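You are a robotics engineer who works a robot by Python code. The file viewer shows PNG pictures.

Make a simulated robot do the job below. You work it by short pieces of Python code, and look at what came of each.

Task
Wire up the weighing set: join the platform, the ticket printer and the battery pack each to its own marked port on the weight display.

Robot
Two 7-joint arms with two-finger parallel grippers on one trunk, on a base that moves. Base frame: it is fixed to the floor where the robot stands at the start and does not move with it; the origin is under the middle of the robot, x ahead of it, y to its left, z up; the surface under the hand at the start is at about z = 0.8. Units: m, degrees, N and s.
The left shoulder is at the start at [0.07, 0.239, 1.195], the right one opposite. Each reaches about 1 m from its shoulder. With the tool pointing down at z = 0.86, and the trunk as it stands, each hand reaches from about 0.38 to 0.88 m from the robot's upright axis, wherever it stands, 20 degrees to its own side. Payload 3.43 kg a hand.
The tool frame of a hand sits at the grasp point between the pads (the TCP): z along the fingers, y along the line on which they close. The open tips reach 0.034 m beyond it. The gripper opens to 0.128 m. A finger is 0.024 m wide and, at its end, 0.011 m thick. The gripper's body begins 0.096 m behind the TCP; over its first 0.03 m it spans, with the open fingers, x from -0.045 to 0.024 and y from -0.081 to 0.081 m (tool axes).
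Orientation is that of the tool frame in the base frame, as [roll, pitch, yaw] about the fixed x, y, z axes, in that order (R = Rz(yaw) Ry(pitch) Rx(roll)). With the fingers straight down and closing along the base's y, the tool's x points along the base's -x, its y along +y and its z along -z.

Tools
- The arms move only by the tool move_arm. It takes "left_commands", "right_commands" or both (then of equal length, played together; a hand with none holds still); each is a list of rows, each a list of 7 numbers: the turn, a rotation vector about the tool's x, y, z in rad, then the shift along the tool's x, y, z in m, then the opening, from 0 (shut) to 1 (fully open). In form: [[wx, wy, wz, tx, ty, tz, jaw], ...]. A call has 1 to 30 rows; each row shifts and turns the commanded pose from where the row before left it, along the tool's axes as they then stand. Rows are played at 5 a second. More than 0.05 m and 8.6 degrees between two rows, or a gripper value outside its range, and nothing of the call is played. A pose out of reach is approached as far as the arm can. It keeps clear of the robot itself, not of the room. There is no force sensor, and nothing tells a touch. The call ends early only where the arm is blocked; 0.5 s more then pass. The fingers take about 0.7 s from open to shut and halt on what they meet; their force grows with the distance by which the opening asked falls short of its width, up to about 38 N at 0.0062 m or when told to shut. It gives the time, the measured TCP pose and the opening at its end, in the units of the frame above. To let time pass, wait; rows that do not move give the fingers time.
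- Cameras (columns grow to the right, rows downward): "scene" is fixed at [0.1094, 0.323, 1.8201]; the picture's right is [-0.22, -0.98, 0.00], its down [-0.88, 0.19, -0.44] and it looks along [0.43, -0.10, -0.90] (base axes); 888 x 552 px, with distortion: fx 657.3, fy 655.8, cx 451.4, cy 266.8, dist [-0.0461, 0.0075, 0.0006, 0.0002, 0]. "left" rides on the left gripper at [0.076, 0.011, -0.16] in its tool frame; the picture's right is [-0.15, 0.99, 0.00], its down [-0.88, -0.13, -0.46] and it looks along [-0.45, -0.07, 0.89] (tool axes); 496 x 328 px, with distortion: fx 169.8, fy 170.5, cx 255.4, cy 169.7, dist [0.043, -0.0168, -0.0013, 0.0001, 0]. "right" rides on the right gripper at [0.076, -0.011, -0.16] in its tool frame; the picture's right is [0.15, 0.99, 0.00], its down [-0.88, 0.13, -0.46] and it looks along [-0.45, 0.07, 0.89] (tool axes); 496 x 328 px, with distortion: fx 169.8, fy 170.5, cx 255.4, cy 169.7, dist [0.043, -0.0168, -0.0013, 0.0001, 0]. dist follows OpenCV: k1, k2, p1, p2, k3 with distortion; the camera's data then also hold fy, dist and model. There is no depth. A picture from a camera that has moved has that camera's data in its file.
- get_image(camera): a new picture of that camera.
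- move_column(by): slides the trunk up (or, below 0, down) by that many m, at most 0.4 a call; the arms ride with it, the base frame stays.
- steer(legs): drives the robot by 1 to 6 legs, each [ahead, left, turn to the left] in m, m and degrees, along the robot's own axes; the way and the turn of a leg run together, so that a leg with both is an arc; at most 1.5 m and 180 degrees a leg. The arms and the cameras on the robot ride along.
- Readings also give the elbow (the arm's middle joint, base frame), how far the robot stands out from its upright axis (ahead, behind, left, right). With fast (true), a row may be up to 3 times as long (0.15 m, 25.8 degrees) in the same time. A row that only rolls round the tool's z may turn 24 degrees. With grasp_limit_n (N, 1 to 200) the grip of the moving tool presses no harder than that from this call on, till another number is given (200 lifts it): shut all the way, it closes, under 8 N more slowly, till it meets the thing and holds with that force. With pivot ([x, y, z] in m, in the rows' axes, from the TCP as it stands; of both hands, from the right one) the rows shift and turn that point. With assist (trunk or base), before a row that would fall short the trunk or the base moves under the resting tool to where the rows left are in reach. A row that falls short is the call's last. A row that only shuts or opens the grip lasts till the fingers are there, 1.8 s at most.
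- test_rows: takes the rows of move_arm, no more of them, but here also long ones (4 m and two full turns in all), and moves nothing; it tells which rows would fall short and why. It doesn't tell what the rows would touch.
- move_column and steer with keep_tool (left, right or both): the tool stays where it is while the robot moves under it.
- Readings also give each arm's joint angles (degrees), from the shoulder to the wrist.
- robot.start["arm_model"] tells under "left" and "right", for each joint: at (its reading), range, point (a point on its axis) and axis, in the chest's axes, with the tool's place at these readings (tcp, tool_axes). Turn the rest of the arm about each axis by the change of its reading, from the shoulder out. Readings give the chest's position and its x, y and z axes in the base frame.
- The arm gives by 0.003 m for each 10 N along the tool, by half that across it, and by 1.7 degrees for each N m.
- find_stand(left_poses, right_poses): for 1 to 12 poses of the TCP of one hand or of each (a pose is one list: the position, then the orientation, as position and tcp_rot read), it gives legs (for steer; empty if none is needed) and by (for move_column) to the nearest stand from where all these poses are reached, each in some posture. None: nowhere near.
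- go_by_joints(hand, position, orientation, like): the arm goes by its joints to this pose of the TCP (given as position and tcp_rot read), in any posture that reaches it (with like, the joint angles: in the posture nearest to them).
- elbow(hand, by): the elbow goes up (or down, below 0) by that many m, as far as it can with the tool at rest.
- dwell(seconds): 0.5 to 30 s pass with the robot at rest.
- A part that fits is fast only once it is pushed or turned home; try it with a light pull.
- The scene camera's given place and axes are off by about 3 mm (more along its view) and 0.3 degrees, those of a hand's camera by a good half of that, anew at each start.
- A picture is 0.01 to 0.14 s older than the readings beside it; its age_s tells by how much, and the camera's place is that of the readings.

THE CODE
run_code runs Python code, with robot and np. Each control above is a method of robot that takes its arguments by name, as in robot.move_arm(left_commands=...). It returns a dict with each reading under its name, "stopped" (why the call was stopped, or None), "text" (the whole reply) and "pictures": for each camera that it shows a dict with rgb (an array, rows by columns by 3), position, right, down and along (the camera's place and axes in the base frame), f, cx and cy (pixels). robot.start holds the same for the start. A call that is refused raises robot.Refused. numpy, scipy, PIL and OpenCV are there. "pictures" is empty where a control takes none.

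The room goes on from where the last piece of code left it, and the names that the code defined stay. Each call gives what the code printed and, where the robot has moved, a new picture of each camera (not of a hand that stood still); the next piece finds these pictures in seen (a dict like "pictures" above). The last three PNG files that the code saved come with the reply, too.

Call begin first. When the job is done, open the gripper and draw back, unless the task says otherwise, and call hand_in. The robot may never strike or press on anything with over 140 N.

Request:
begin()

```text
The code runs in /workdir/runs/start0.
clock: 0.0
left_position: [0.4747, 0.5478, 1.209]
left_tcp_rot: [180.0, -0.1, -179.9]
left_opening: 0.1279
left_joint angles: [-9.7, 120.8, 18.3, 96.1, 120.8, -92.8, 14.6]
left_elbow: [0.1416, 0.6028, 1.4179]
right_position: [0.6145, 0.088, 1.209]
right_tcp_rot: [-179.9, 0.0, -180.0]
right_opening: 0.1277
right_joint angles: [102.7, -2.2, -67.1, 66.3, 93.2, -115.3, 71.8]
right_elbow: [0.4829, -0.1954, 1.2994]
trunk travel left (down, up): [-0.675, 0.265]
robot x, y, heading: [0.0011, 0.0025, -0.3]
stands out: [0.665, 0.299, 0.686, 0.302]
chest position: [0.0038, 0.0034, 1.1947]
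chest axes: [[1.0, 0.0, -0.0037], [0.0, 1.0, -0.0023], [0.0037, 0.0023, 1.0]]
at 0 s; pictures: scene, right, left
```

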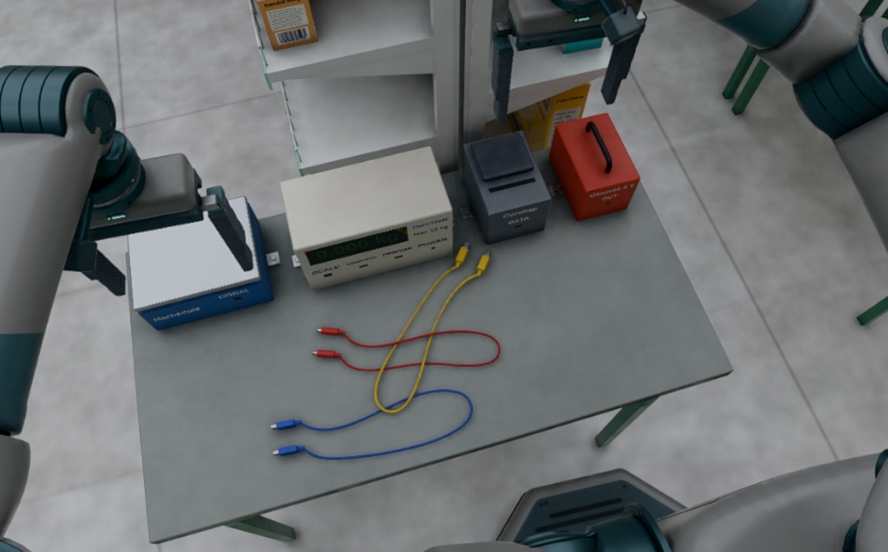

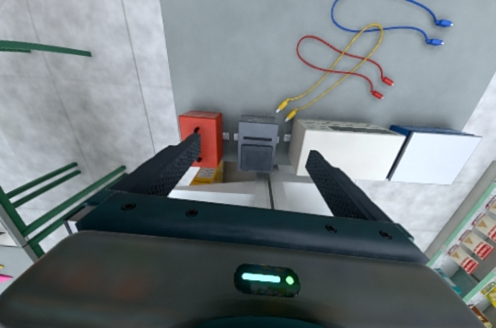

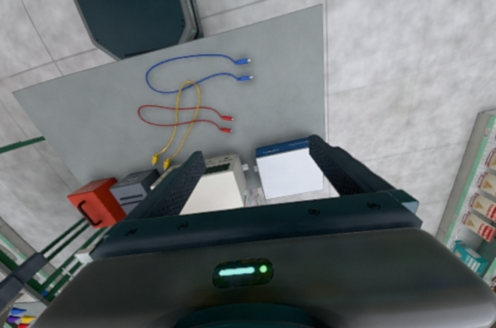

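```python
import cv2, time, os
from PIL import Image
S=robot.start
print(S.keys())
for k,v in S.items():
    if k not in('pictures','text'): print(k, v)
for c,p in S['pictures'].items():
    print(c,{k:(v if k!='rgb' else v.shape) for k,v in p.items()})
im=S['pictures']['scene']['rgb']
Image.fromarray(im[100:360,100:680]).resize((1740,780),Image.LANCZOS).save('a.png')
Image.fromarray(im[230:480,250:530]).resize((1120,1000),Image.LANCZOS).save('b.png')
print(os.listdir('.'))
```

```text
dict_keys(['stopped', 'text', 'clock', 'left_position', 'left_tcp_rot', 'left_opening', 'left_joint angles', 'left_elbow', 'right_position', 'right_tcp_rot', 'right_opening', 'right_joint angles', 'right_elbow', 'trunk travel left (down, up)', 'robot x, y, heading', 'stands out', 'chest position', 'chest axes', 'pictures', 'arm_model'])
stopped None
clock 0.0
left_position [0.4747, 0.5478, 1.209]
left_tcp_rot [180.0, -0.1, -179.9]
left_opening 0.1279
left_joint angles [-9.7, 120.8, 18.3, 96.1, 120.8, -92.8, 14.6]
left_elbow [0.1416, 0.6028, 1.4179]
right_position [0.6145, 0.088, 1.209]
right_tcp_rot [-179.9, 0.0, -180.0]
right_opening 0.1277
right_joint angles [102.7, -2.2, -67.1, 66.3, 93.2, -115.3, 71.8]
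right_elbow [0.4829, -0.1954, 1.2994]
trunk travel left (down, up) [-0.675, 0.265]
robot x, y, heading [0.0011, 0.0025, -0.3]
stands out [0.665, 0.299, 0.686, 0.302]
chest position [0.0038, 0.0034, 1.1947]
chest axes [[1.0, 0.0, -0.0037], [0.0, 1.0, -0.0023], [0.0037, 0.0023, 1.0]]
arm_model {'left': {'at': [-9.68, 120.79, 18.26, 96.06, 120.77, -92.82, 14.55], 'range': [[-66.0, 170.0], [-23.0, 147.0], [-147.0, 147.0], [2.0, 144.0], [-164.0, 164.0], [-115.0, 115.0], [-172.0, 172.0]], 'point': [[0.0656, 0.1605, 0.001], [0.0656, 0.2367, 0.0012], [0.0764, 0.3469, 0.0663], [0.1337, 0.5989, 0.2219], [0.2439, 0.5993, 0.2446], [0.4651, 0.542, 0.2571], [0.4655, 0.5422, 0.2021]], 'axis': [[0.0, -1.0, -0.0023], [0.9864, 0.0004, -0.1644], [-0.0842, -0.8579, -0.5069], [0.1749, 0.4881, -0.8551], [-0.9666, 0.2504, -0.0548], [-0.2504, -0.9681, -0.0057], [-0.0067, -0.0041, 1.0]], 'slides': [False, False, False, False, False, False, False], 'tcp': [0.4667, 0.5429, 0.0212], 'tool_axes': [[-1.0, -0.0008, -0.0067], [-0.0009, 1.0, 0.0041], [0.0067, 0.0041, -1.0]]}, 'right': {'at': [102.74, -2.2, -67.1, 66.29, 93.17, -115.28, 71.77], 'range': [[-66.0, 170.0], [-23.0, 147.0], [-147.0, 147.0], [2.0, 144.0], [-164.0, 164.0], [-115.0, 115.0], [-172.0, 172.0]], 'point': [[0.0656, -0.1661, 0.0002], [0.0656, -0.2422, 0.0], [0.1907, -0.2373, 0.0289], [0.4788, -0.1959, 0.1082], [0.5397, -0.1145, 0.1566], [0.6038, 0.0817, 0.2554], [0.6041, 0.0819, 0.2004]], 'axis': [[0.0, -1.0, -0.0023], [0.2242, 0.0023, -0.9745], [0.9738, 0.0379, 0.2241], [-0.192, -0.3908, 0.9002], [0.2801, 0.8573, 0.4319], [0.9498, -0.3129, 0.0052], [0.0066, 0.0034, -1.0]], 'slides': [False, False, False, False, False, False, False], 'tcp': [0.6053, 0.0825, 0.0194], 'tool_axes': [[-1.0, 0.0001, -0.0066], [0.0, 1.0, 0.0034], [0.0066, 0.0034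, -1.0]]}}
scene {'position': array([0.1094, 0.323 , 1.8201]), 'right': array([-0.2152, -0.9766,  0.    ]), 'down': array([-0.8758,  0.193 , -0.4424]), 'along': array([ 0.432 , -0.0952, -0.8968]), 'f': 657.3, 'cx': 451.4, 'cy': 266.8, 'fy': 655.8, 'dist': array([-0.0461,  0.0075,  0.0006,  0.0002,  0.    ]), 'model': 'radial', 'age_s': 0.089, 'rgb': (552, 888, 3)}
right {'position': array([0.5369, 0.0767, 1.3679]), 'right': array([-1.466e-01,  9.892e-01,  4.000e-04]), 'down': array([0.8808, 0.1304, 0.4552]), 'along': array([ 0.4502,  0.067 , -0.8904]), 'f': 169.8, 'cx': 255.4, 'cy': 169.7, 'fy': 170.5, 'dist': array([ 0.043 , -0.0168, -0.0013,  0.0001,  0.    ]), 'model': 'radial', 'age_s': 0.029, 'rgb': (328, 496, 3)}
left {'position': array([0.4   , 0.5592, 1.3704]), 'right': array([1.459e-01, 9.893e-01, 3.000e-04]), 'down': array([ 0.881 , -0.13  ,  0.4549]), 'along': array([ 0.4501, -0.0661, -0.8906]), 'f': 169.8, 'cx': 255.4, 'cy': 169.7, 'fy': 170.5, 'dist': array([ 0.043 , -0.0168, -0.0013,  0.0001,  0.    ]), 'model': 'radial', 'age_s': 0.03, 'rgb': (328, 496, 3)}
['now.json', '.link', '.new', 'a.png', '.mark', '.shown', 'printed.txt', 'pics', 'b.png']
at 0 s; pictures: a.png, b.png
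```

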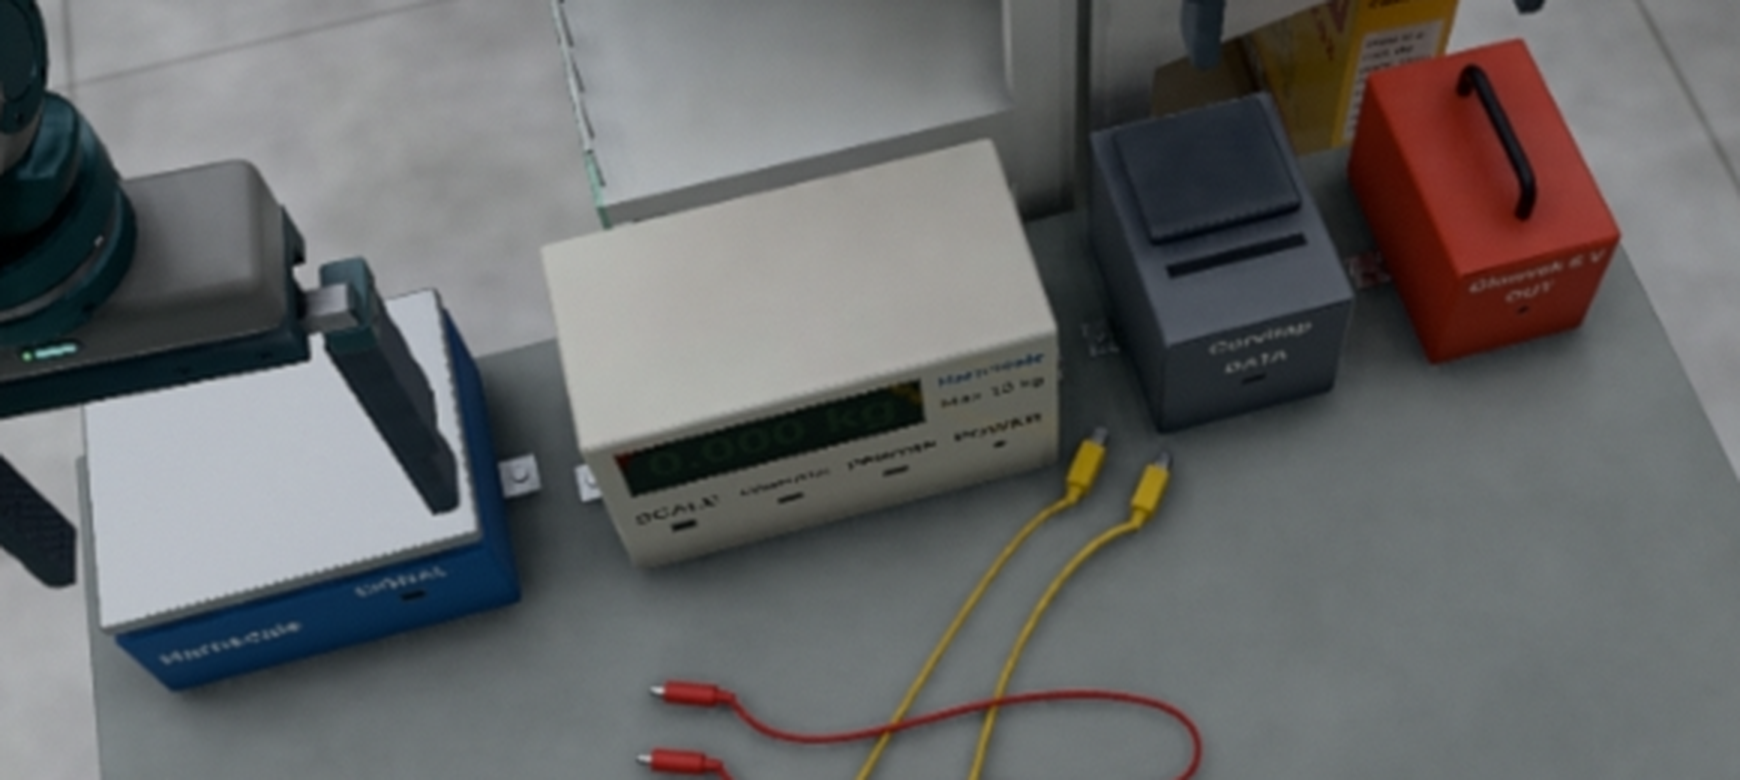

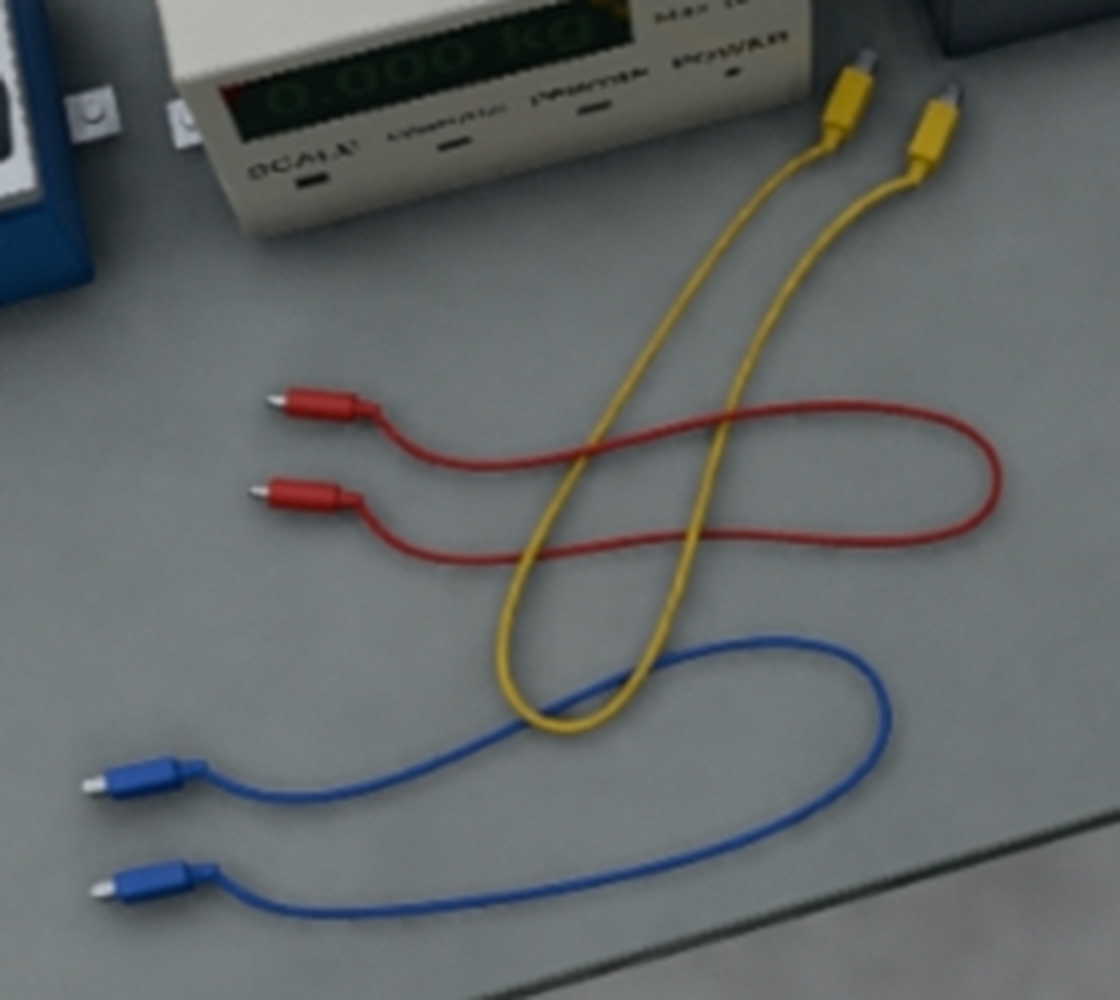

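```python
from scipy.spatial.transform import Rotation as Rot
np.set_printoptions(precision=4,suppress=True,linewidth=160)
def Kd(p): return np.array([[p['f'],0,p['cx']],[0,p['fy'],p['cy']],[0,0,1.]]),np.array(p['dist'],float)
def Rc(p):
    R=np.array([p['right'],p['down'],p['along']]).T
    u,s,vt=np.linalg.svd(R); return u@vt
def ray(p,uv):
    K,d=Kd(p)
    n=cv2.undistortPointsIter(np.array([[uv]],float),K,d,None,None,(3,50,1e-9))[0,0]
    v=Rc(p)@np.array([n[0],n[1],1.]); return np.array(p['position']),v/np.linalg.norm(v)
def onz(p,uv,z):
    o,v=ray(p,uv); return o+v*(z-o[2])/v[2]
def onplane(p,uv,pt,n):
    o,v=ray(p,uv); return o+v*((np.array(pt)-o)@n)/(v@n)
def proj(p,X):
    X=np.atleast_2d(X).astype(float); K,d=Kd(p)
    Xc=(X-p['position'])@Rc(p)
    return cv2.projectPoints(Xc,np.zeros(3),np.zeros(3),K,d)[0][:,0].squeeze()
def tri(obs):
    A=np.zeros((3,3));b=np.zeros(3)
    for p,uv in obs:
        o,v=ray(p,uv);M=np.eye(3)-np.outer(v,v);A+=M;b+=M@o
    X=np.linalg.solve(A,b)
    return X,[np.round(proj(p,X)-uv,1) for p,uv in obs]
def crop(p,x0,y0,x1,y1,s,name,grid=10):
    im=p['rgb'] if isinstance(p,dict) else p
    c=cv2.resize(np.ascontiguousarray(im[y0:y1,x0:x1]),None,fx=s,fy=s,interpolation=cv2.INTER_CUBIC)
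    if grid:
        for x in range(-(-x0//grid)*grid,x1,grid):
            X=int((x-x0+.5)*s); cv2.line(c,(X,0),(X,8),(255,255,0),1); cv2.putText(c,str(x),(X-12,20),0,.38,(255,255,0),1)
        for y in range(-(-y0//grid)*grid,y1,grid):
            Y=int((y-y0+.5)*s); cv2.line(c,(0,Y),(8,Y),(255,255,0),1); cv2.putText(c,str(y),(10,Y+4),0,.38,(255,255,0),1)
    if name: Image.fromarray(c).save(name)
    return c
P0=S['pictures']; sc=P0['scene']
print('blue tip1',tri([(sc,(272,426.5)),(P0['right'],(452,23.5)),(P0['left'],(253,61))]))
print('red tip1',tri([(sc,(317,330)),(P0['right'],(383,98)),(P0['left'],(232,131))]))
for n,uv in dict(tabNL=(150,543),tabNR=(732,372),dispBL=(313,288.5),dispBR=(452.5,254),platBL=(158,330),platBR=(273,299.5),prBL=(487,243),prBR=(544.5,230),batBL=(577,220),batBR=(626,208.5),
  r1=(330,331),r2=(326,354),b1=(285,424.5),b2=(288,450.5),y1=(462,255),y2=(483.5,263)).items():
    print(n,onz(sc,uv,0.8))
```

```text
blue tip1 (array([0.3591, 0.5431, 0.8366]), [array([-1.7, 14.4]), array([2.8, 7.1]), array([-5.9,  4.1])])
red tip1 (array([0.5292, 0.4591, 0.8106]), [array([-1.9,  0.9]), array([-0.5,  0.7]), array([-0.9, -0.1])])
tabNL [0.2572 0.7391 0.8   ]
tabNR [ 0.3176 -0.1875  0.8   ]
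dispBL [0.6113 0.4542 0.8   ]
dispBR [0.6248 0.2075 0.8   ]
platBL [0.5912 0.7178 0.8   ]
platBR [0.6055 0.5233 0.8   ]
prBL [0.6331 0.1433 0.8   ]
prBR [0.6367 0.0369 0.8   ]
batBL [ 0.6441 -0.026   0.8   ]
batBR [ 0.6482 -0.1205  0.8   ]
r1 [0.5282 0.4363 0.8   ]
r2 [0.4899 0.4482 0.8   ]
b1 [0.389  0.5263 0.8   ]
b2 [0.3482 0.5262 0.8   ]
y1 [0.6193 0.1917 0.8   ]
y2 [0.596  0.1587 0.8   ]
at 0 s; pictures: none, as the robot has not moved
```

```python
ST={'last':S}
def RT(yaw,tilt,roll=0):
    y_=np.radians(yaw);t=np.radians(tilt)
    z=np.array([np.sin(t)*np.cos(y_),np.sin(t)*np.sin(y_),-np.cos(t)]);y=np.array([-np.sin(y_),np.cos(y_),0]);x=np.cross(y,z)
    R=np.array([x,y,z]).T
    if roll: R=Rot.from_rotvec(np.radians(roll)*np.array([np.cos(y_),np.sin(y_),0])).as_matrix()@R
    return R
def rpy(R): return list(Rot.from_matrix(R).as_euler('xyz',degrees=True))
def pose(h,r=None):
    r=r or ST['last']
    return np.array(r[h+'_position'],float),Rot.from_euler('xyz',r[h+'_tcp_rot'],degrees=True).as_matrix()
def ytr(R):
    y=R[:,1]; yaw=np.arctan2(-y[0],y[1]); f=np.array([np.cos(yaw),np.sin(yaw),0]); roll=np.arcsin(y[2])
    R2=Rot.from_rotvec(-roll*f).as_matrix()@R
    return np.round(np.degrees([yaw,np.arctan2(R2[:,2]@f,-R2[2,2]),roll]),2)
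JAW={'left':1.,'right':1.}
CMD={h:pose(h) for h in('left','right')}
def mkrows(p0,R0,way,jaw,ds=0.035,da=6.5):
    rows=[]
    for p1,R1 in way:
        p1=np.array(p1,float)
        w=Rot.from_matrix(R0.T@R1).as_rotvec()
        n=max(1,int(np.ceil(max(np.linalg.norm(p1-p0)/ds,np.degrees(np.linalg.norm(w))/da)-1e-9)))
        R=R0
        for i in range(n):
            rows.append([*map(float,w/n),*map(float,R.T@(p1-p0)/n),float(jaw)])
            R=R@Rot.from_rotvec(w/n).as_matrix()
        p0,R0=p1,R1
    return rows
def upd(r):
    if 'left_position' in r: ST['last']=r
    return r
def rep(h,r=None):
    r=r or ST['last'];p,R=pose(h,r)
    print(h,'t',r['clock'],'p',p,'ytr',ytr(R),'open',r[h+'_opening'],'err mm',np.round((p-CMD[h][0])*1e3,1),'q',r[h+'_joint angles'],'elb',r[h+'_elbow'],'stopped',r['stopped'])
def go(h,way,jaw=None,ds=0.035,da=6.5,quiet=False,**kw):
    if jaw is not None: JAW[h]=jaw
    rows=mkrows(*CMD[h],way,JAW[h],ds,da)
    for i in range(0,len(rows),30):
        r=upd(robot.move_arm(**{h+'_commands':rows[i:i+30]},**kw))
        if r['stopped']:
            print('STOPPED',r['text']); CMD[h]=pose(h); return r
    CMD[h]=(np.array(way[-1][0],float),way[-1][1])
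    if not quiet: rep(h)
    return r
def test(h,way,start=None):
    rows=mkrows(*CMD[h],way,JAW[h],0.15,25)
    r=robot.test_rows(**{h+'_commands':rows}); print(len(rows),r['text']); return r
test('left',[((0.45,0.45,1.0),RT(3,30)),((0.55,0.40,0.88),RT(3,45))])
test('right',[((0.5,0.0,1.0),RT(3,30)),((0.57,0.02,0.88),RT(3,45))])
```

```text
4 every row is in reach
3 every row is in reach
at 0 s; pictures: scene
```

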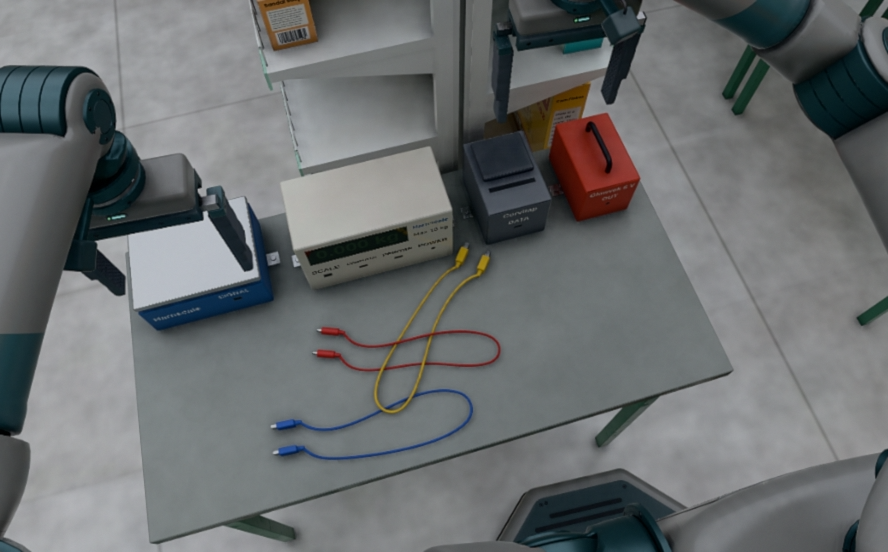

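```python
r=go('left',[((0.48,0.47,1.0),RT(3,30))])
print(r['text']); print(r['pictures'].keys())
r=go('right',[((0.52,0.02,1.15),RT(3,10)),((0.52,0.02,1.0),RT(3,30))])
```

```text
left t 2.8 p [0.4789 0.4659 0.9998] ytr [ 2.75 30.1   0.26] open 0.1279 err mm [-1.1 -4.1 -0.2] q [11.6, 96.5, -14.3, 135.5, 68.3, -64.1, 53.5] elb [0.0956, 0.6623, 1.2439] stopped None
clock: 2.8
left_position: [0.4789, 0.4659, 0.9998]
left_tcp_rot: [179.7, 30.1, -177.4]
left_opening: 0.1279
left_joint angles: [11.6, 96.5, -14.3, 135.5, 68.3, -64.1, 53.5]
left_elbow: [0.0956, 0.6623, 1.2439]
right_position: [0.6144, 0.0878, 1.2091]
right_tcp_rot: [-179.9, -0.1, -180.0]
right_opening: 0.1277
right_joint angles: [102.5, -2.1, -67.2, 66.5, 93.1, -115.2, 71.8]
right_elbow: [0.4853, -0.1942, 1.3032]
left joints allow a turn about the tool's z of: [310.0, -120.0]
trunk travel left (down, up): [-0.675, 0.265]
robot x, y, heading: [0.0011, 0.0025, -0.3]
stands out: [0.665, 0.299, 0.747, 0.302]
chest position: [0.004, 0.0027, 1.1972]
chest axes: [[1.0, 0.0, -0.0033], [0.0, 1.0, -0.0023], [0.0033, 0.0023, 1.0]]
dict_keys([])
right t 5.2 p [0.5183 0.0175 1.001 ] ytr [ 2.95 30.1   0.26] open 0.1277 err mm [-1.7 -2.5  1. ] q [97.7, 14.3, -96.0, 126.6, 65.0, -92.3, 110.1] elb [0.4897, -0.3115, 1.2487] stopped None
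at 5 s; pictures: scene, right, left
```

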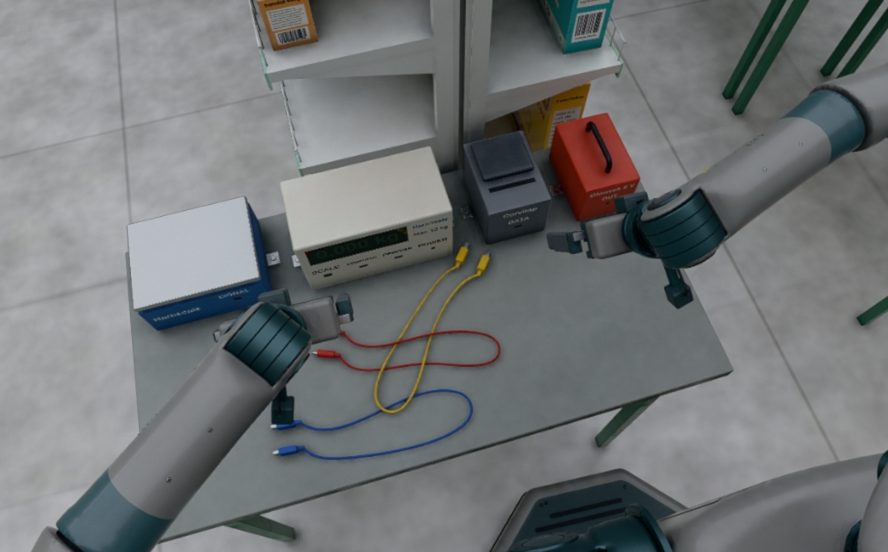

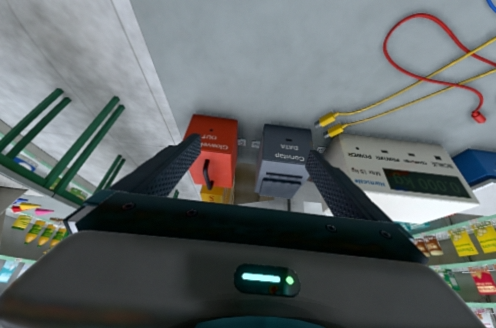

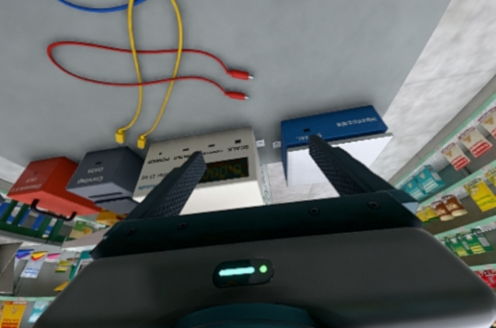

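```python
def crop(p,x0,y0,x1,y1,s,name,grid=10,flip=False,gain=1.,marks=()):
    im=p['rgb'] if isinstance(p,dict) else p
    x0=max(0,int(x0));y0=max(0,int(y0));x1=min(im.shape[1],int(x1));y1=min(im.shape[0],int(y1))
    c=np.ascontiguousarray(im[y0:y1,x0:x1])
    if gain!=1: c=(255*(c/255.)**(1/gain)).astype(np.uint8)
    c=cv2.resize(c,None,fx=s,fy=s,interpolation=cv2.INTER_CUBIC)
    if flip: c=np.ascontiguousarray(c[::-1,::-1])
    H,W=c.shape[:2]
    fx=lambda x:int(round(W-(x-x0+.5)*s if flip else (x-x0+.5)*s)); fy=lambda y:int(round(H-(y-y0+.5)*s if flip else (y-y0+.5)*s))
    if grid:
        for x in range(-(-x0//grid)*grid,x1,grid):
            X=fx(x); cv2.line(c,(X,0),(X,8),(255,255,0),1); cv2.putText(c,str(x),(X-12,20),0,.38,(255,255,0),1)
        for y in range(-(-y0//grid)*grid,y1,grid):
            Y=fy(y); cv2.line(c,(0,Y),(8,Y),(255,255,0),1); cv2.putText(c,str(y),(10,Y+4),0,.38,(255,255,0),1)
    for m in marks:
        cv2.circle(c,(fx(m[0]),fy(m[1])),2,(0,255,0) if len(m)<3 else m[2],-1)
    if name: Image.fromarray(c).save(name)
    return c
IM={}
def snap(cam,name=None):
    r=upd(robot.get_image(camera=cam)); p=r['pictures'][cam]
    if cam in('left','right'):
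        p['tp'],p['tR']=pose(cam); p['cam']=cam
    if name: IM[name]=p
    return p
def mv(h,way,jaw=None,fix=1,tol=0.0005,quiet=False,**kw):
    CMD[h]=pose(h)
    r=go(h,way,jaw,quiet=True,**kw)
    for i in range(fix):
        if r['stopped']: break
        p,R=pose(h)
        if np.linalg.norm(p-way[-1][0])<tol and np.degrees(Rot.from_matrix(R.T@way[-1][1]).magnitude())<0.2: break
        CMD[h]=(p,R); r=go(h,way[-1:],quiet=True)
    if not quiet: rep(h)
    return r
r=mv('left',[((0.545,0.38,0.89),RT(3,50))])
p=snap('left','L1'); print(p.keys(), p['age_s'])
r=mv('right',[((0.56,0.03,0.89),RT(3,50))])
q=snap('right','R1')
crop(p,100,50,400,200,5,'a.png',flip=True);crop(q,100,50,400,200,5,'b.png',flip=True);
```

```text
left t 8.2 p [0.5464 0.38   0.8907] ytr [ 2.88 49.9   0.06] open 0.1279 err mm [1.4 0.  0.7] q [8.7, 61.6, -22.2, 136.6, 21.0, -72.5, 56.2] elb [0.1358, 0.6089, 0.9866] stopped None
dict_keys(['position', 'right', 'down', 'along', 'f', 'cx', 'cy', 'fy', 'dist', 'model', 'age_s', 'rgb', 'tp', 'tR', 'cam']) 0.046
right t 10.9 p [0.5584 0.0303 0.8895] ytr [ 2.89 49.8  -0.26] open 0.1277 err mm [-1.6  0.3 -0.5] q [87.1, 8.5, -114.3, 123.5, 29.1, -96.2, 120.5] elb [0.4993, -0.2718, 1.1603] stopped None
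at 11 s; pictures: scene, right, left, a.png, b.png
```

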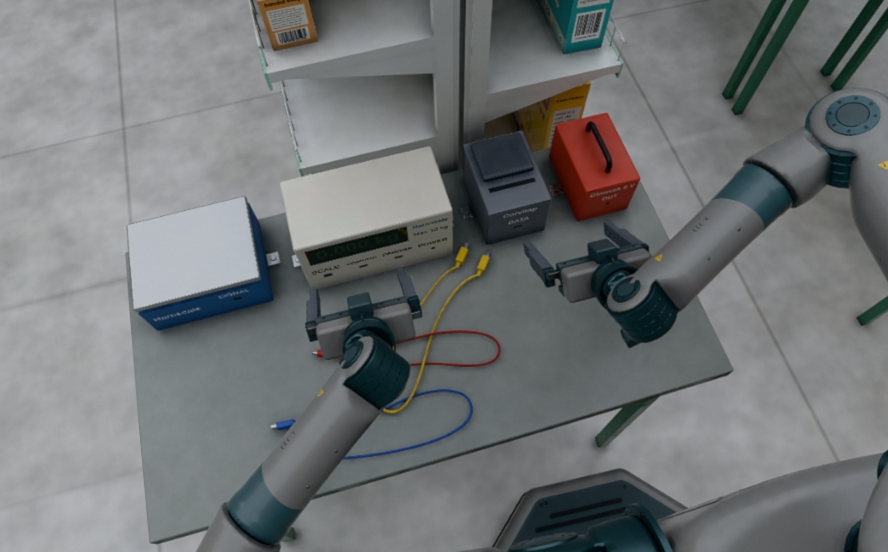

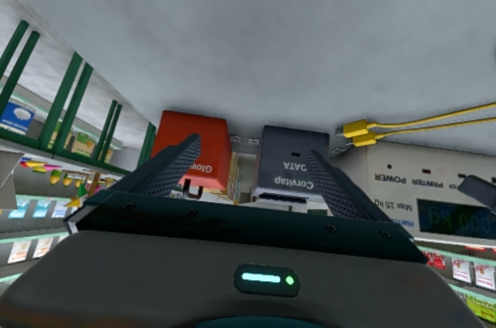

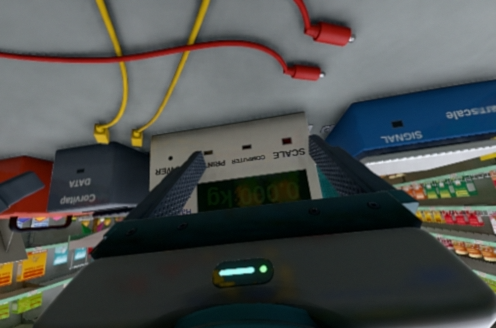

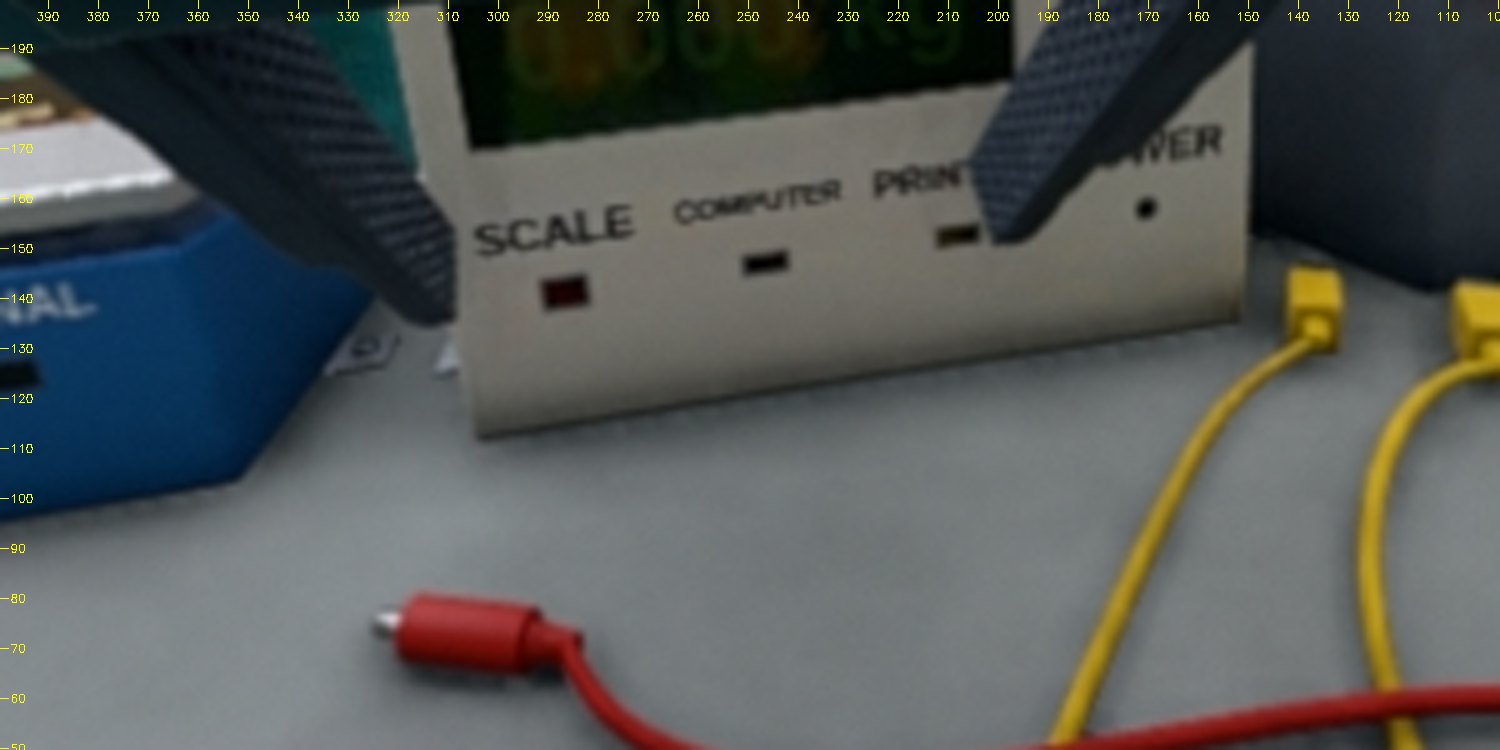

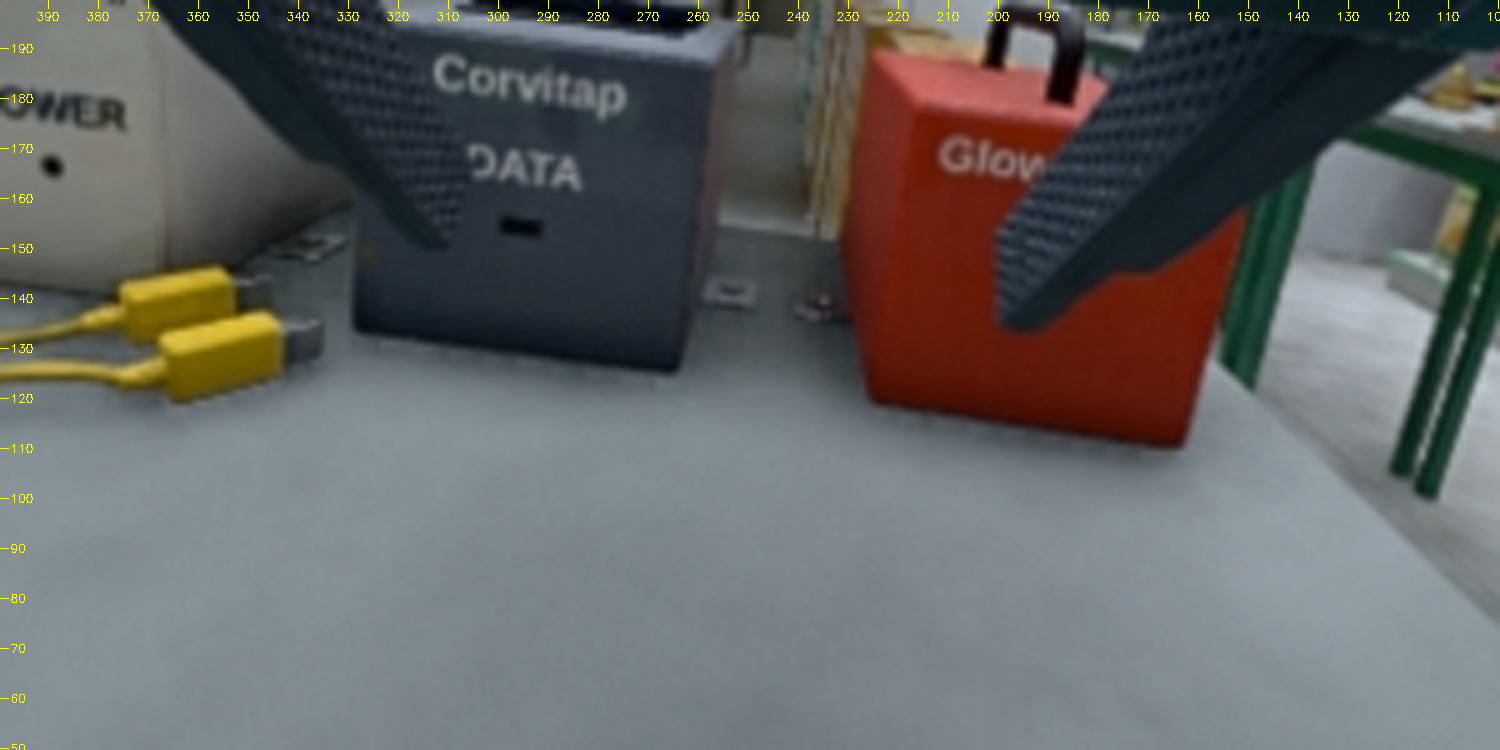

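```python
r=mv('left',[((0.50,0.50,0.92),RT(3,35)),((0.44,0.54,0.87),RT(3,25))],fix=0)
p=snap('left','L2')
r=mv('right',[((0.56,0.08,0.92),RT(30,40)),((0.57,0.15,0.88),RT(55,30))],fix=0)
q=snap('right','R2')
for n,X in dict(b1=(0.389,0.526,0.807),b2=(0.348,0.526,0.807)).items(): print(n,proj(p,X))
for n,X in dict(y1=(0.619,0.192,0.807),y2=(0.596,0.159,0.807)).items(): print(n,proj(q,X))
u=proj(p,(0.37,0.526,0.807));crop(p,u[0]-60,u[1]-50,u[0]+60,u[1]+50,9,'a.png',flip=True)
u=proj(q,(0.607,0.175,0.807));crop(q,u[0]-60,u[1]-40,u[0]+60,u[1]+40,10,'b.png',flip=True);
```

```text
left t 13.2 p [0.4409 0.5404 0.8711] ytr [ 2.87 25.2  -0.27] open 0.1279 err mm [0.9 0.4 1.1] q [-2.7, 107.5, -32.5, 126.5, 56.4, -33.6, 57.4] elb [0.1035, 0.6515, 1.2982] stopped None
right t 15.8 p [0.559  0.1354 0.89  ] ytr [49.22 29.65 -3.3 ] open 0.1275 err mm [-11.  -14.6  10. ] q [98.9, 4.0, -117.2, 106.4, 58.8, -49.5, 68.5] elb [0.4963, -0.2418, 1.2518] stopped None
b1 [232.5022  85.3586]
b2 [222.8692  34.3691]
y1 [250.2894 151.1353]
y2 [250.2616 133.8676]
at 16 s; pictures: scene, right, left, a.png, b.png
```

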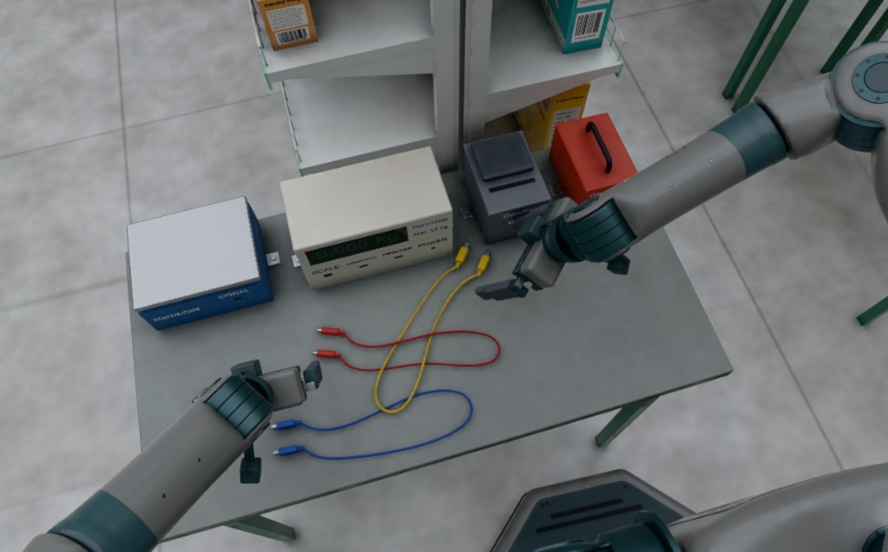

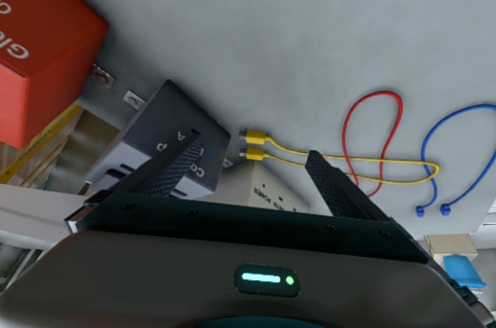

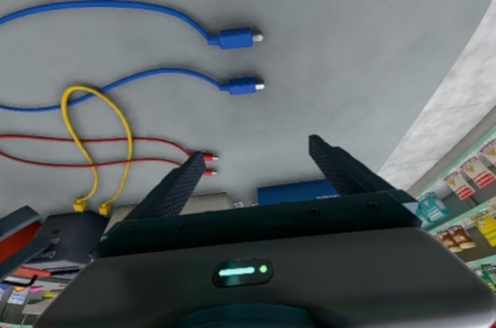

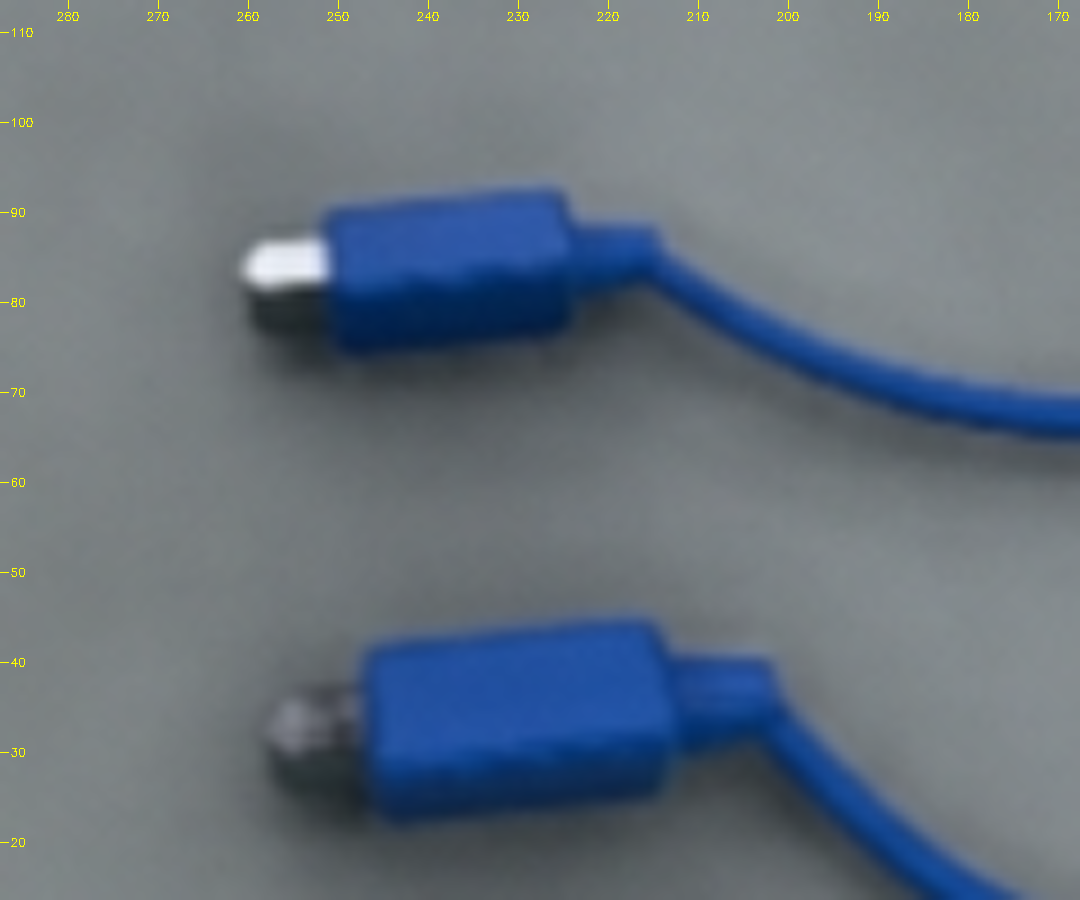

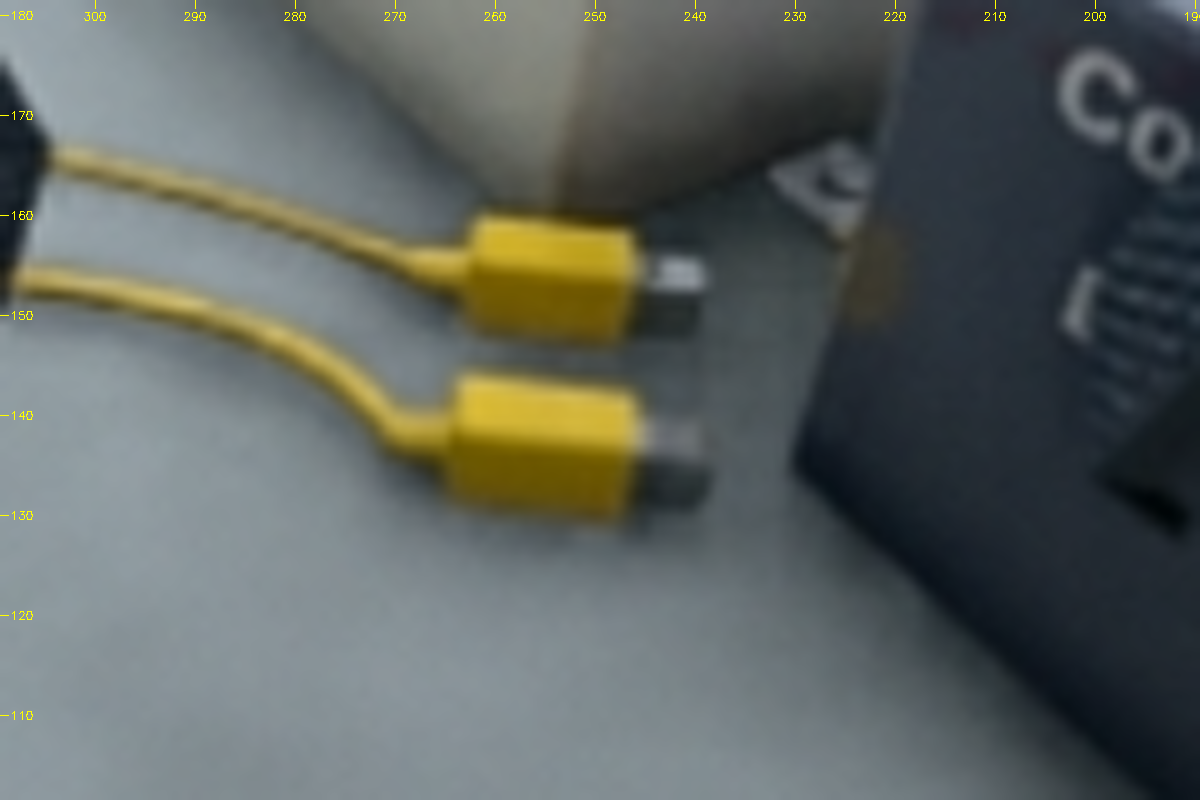

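```python
print(r['text'])
p0,R0=pose('right')
r=mv('right',[(p0+np.array([-0.04,-0.01,0.02]),R0),((0.50,0.05,0.97),RT(20,30))],fix=0)
s=snap('scene')
a=crop(sc,440,110,660,280,4,None);b=crop(s,440,110,660,280,4,None)
Image.fromarray(np.hstack([a,b])).save('a.png')
```

```text
clock: 15.8
left_position: [0.4374, 0.5365, 0.8756]
left_tcp_rot: [-179.8, 25.3, -177.2]
left_opening: 0.1279
left_joint angles: [-3.6, 105.5, -32.1, 125.6, 55.2, -34.4, 57.1]
left_elbow: [0.1065, 0.654, 1.2944]
right_position: [0.559, 0.1354, 0.89]
right_tcp_rot: [-176.2, 29.6, -128.9]
right_opening: 0.1275
right_joint angles: [98.9, 4.0, -117.2, 106.4, 58.8, -49.5, 68.5]
right_elbow: [0.4963, -0.2418, 1.2518]
right joints allow a turn about the tool's z of: [170.0, -280.0]
trunk travel left (down, up): [-0.675, 0.265]
robot x, y, heading: [0.0007, 0.002, -0.4]
stands out: [0.634, 0.299, 0.733, 0.321]
chest position: [-0.0045, -0.0032, 1.1998]
chest axes: [[1.0, -0.0011, 0.0036], [0.0011, 1.0, 0.0028], [-0.0036, -0.0028, 1.0]]
right t 18.7 p [0.5248 0.0548 0.9605] ytr [25.91 29.14  2.71] open 0.1278 err mm [24.8  4.8 -9.5] q [104.3, 14.2, -110.8, 124.2, 60.3, -64.3, 95.0] elb [0.4859, -0.3172, 1.2919] stopped None
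at 19 s; pictures: scene, right, left, a.png
```

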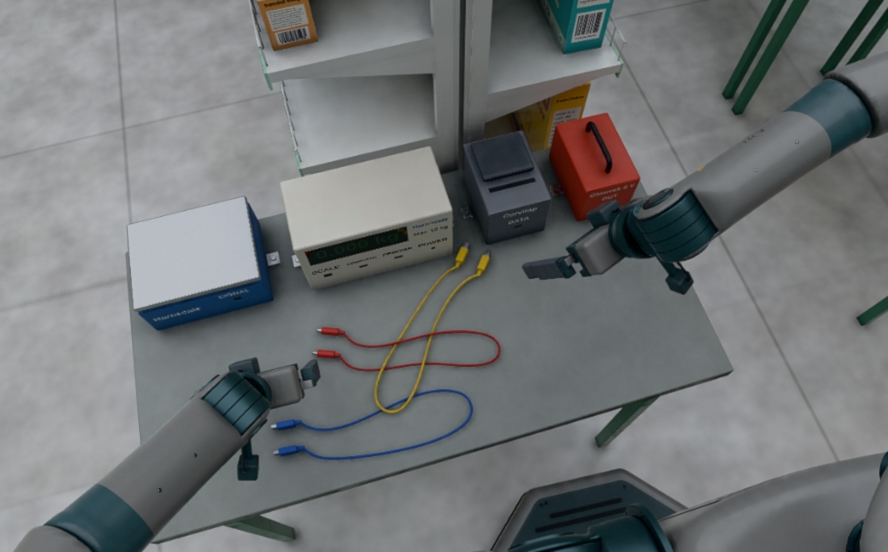

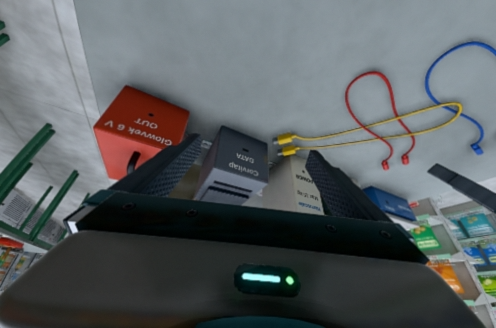

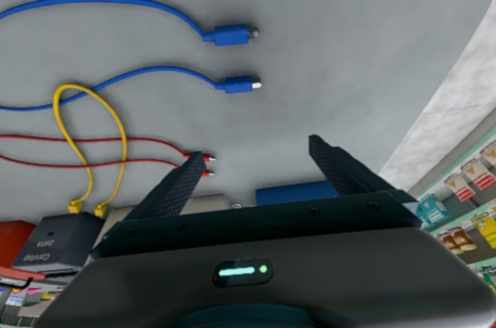

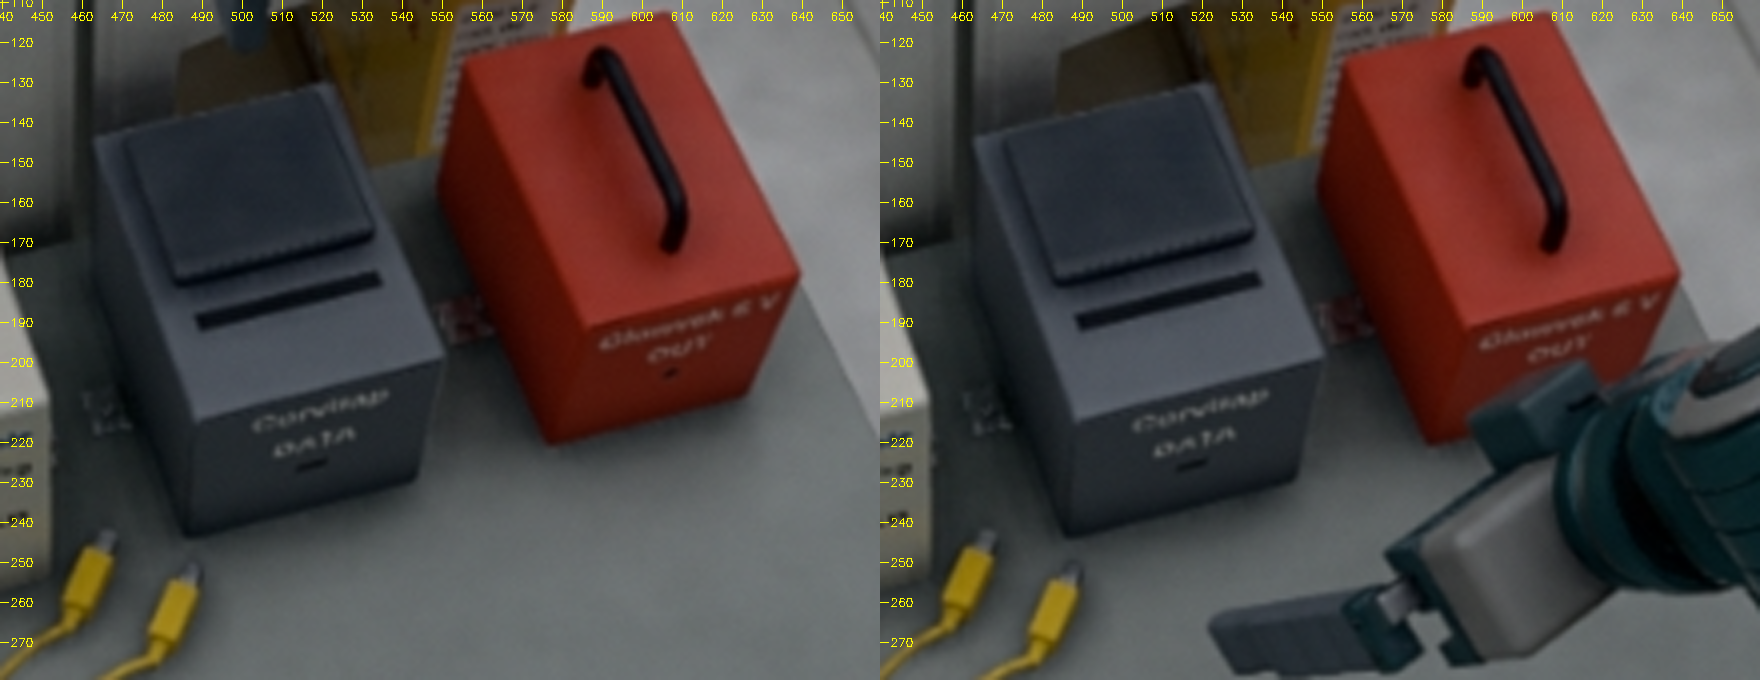

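```python
L1,R1,L2=IM['L1'],IM['R1'],IM['L2']
pts=dict(
 dispBL=[(sc,(312.3,289)),(L1,(304.3,111.8))],
 dispBR=[(sc,(452.3,254)),(L1,(151.3,135.5))],
 prBL=[(sc,(486.3,244)),(R1,(328.5,133.3))],
 prBR=[(sc,(543.8,229.5)),(R1,(263.7,124.8))],
 batBL=[(sc,(577.8,221)),(R1,(225.5,119))],
 batBR=[(sc,(626,208.8)),(R1,(162.7,110))],
 batTL=[(sc,(586.3,191.5)),(R1,(215.5,177))],
 platBR=[(sc,(273,300)),(L1,(351.5,103.3))],
 SCALE=[(sc,(327.6,274.7)),(L1,(286.6,141.2))],
 COMP=[(sc,(363,265.5)),(L1,(246.4,147))],
 PRINTER=[(sc,(398.2,256.5)),(L1,(208,152.5))],
 POWER=[(sc,(433,247.6)),(L1,(170.2,157.8)),(R1,(389.2,166.2))],
 DATA=[(sc,(517.5,225.7)),(R1,(295.5,154.2))],
 SIGNAL=[(sc,(237.3,298)),(L1,(397,124.3))],
)
for k,v in pts.items(): print(k,*tri(v))
def height(uvb,uvt,z0):
    b=onz(sc,uvb,z0); o,v=ray(sc,uvt); t=((b-o)[:2]@v[:2])/(v[:2]@v[:2]); return b,(o+v*t)
for n,a,b in [('disp',(312.3,289),(294,250.3)),('disp',(452.3,254),(452,208)),('pr',(486.3,244),(488.8,215)),('bat',(577.8,221),(586.3,191.5)),('plat',(273,300),(260.3,277.5))]:
    print(n,*height(a,b,0.8))
```

```text
dispBL [0.6073 0.4585 0.8038] [array([-1.9,  1.1]), array([-2.6,  0.9])]
dispBR [0.6312 0.211  0.7949] [array([-2.6, -1.4]), array([-3.6, -1.2])]
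prBL [0.6279 0.1475 0.802 ] [array([-0.8,  1.4]), array([-1.7,  1. ])]
prBR [0.6348 0.0414 0.8032] [array([-1.2,  1. ]), array([-1.6,  0.7])]
batBL [ 0.6387 -0.021   0.8035] [array([-2.2,  1.1]), array([-2.7,  0.6])]
batBR [ 0.6468 -0.1163  0.8025] [array([-1.6,  0. ]), array([-2.1, -0.3])]
batTL [ 0.6429 -0.021   0.8956] [array([-2.2,  0.7]), array([-2.5,  0.4])]
platBR [0.6004 0.5245 0.8049] [array([-1.1,  1.2]), array([-2. ,  1.1])]
SCALE [0.608  0.4257 0.8451] [array([-2.3,  0.9]), array([-2.8,  0.6])]
COMP [0.6147 0.3664 0.8429] [array([-2.6,  0.2]), array([-2.9,  0. ])]
PRINTER [0.621  0.3063 0.841 ] [array([-2.8, -0.5]), array([-3.2, -0.4])]
POWER [0.6225 0.2473 0.8422] [array([-3.3,  0.6]), array([-3.3, -0.1]), array([-2. ,  0.3])]
DATA [0.6291 0.0951 0.8456] [array([-1.2,  1.3]), array([-1.8,  0.8])]
SIGNAL [0.5961 0.5724 0.8468] [array([-0.9,  1.1]), array([-2.1,  1. ])]
disp [0.6106 0.4555 0.8   ] [0.6104 0.4562 0.9429]
disp [0.6249 0.2078 0.8   ] [0.625  0.2084 0.9542]
pr [0.6314 0.145  0.8   ] [0.6316 0.1457 0.8997]
bat [ 0.6418 -0.0267  0.8   ] [ 0.6431 -0.0247  0.8962]
plat [0.6045 0.5234 0.8   ] [0.6051 0.5221 0.8876]
at 19 s; pictures: none, as the robot has not moved
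```

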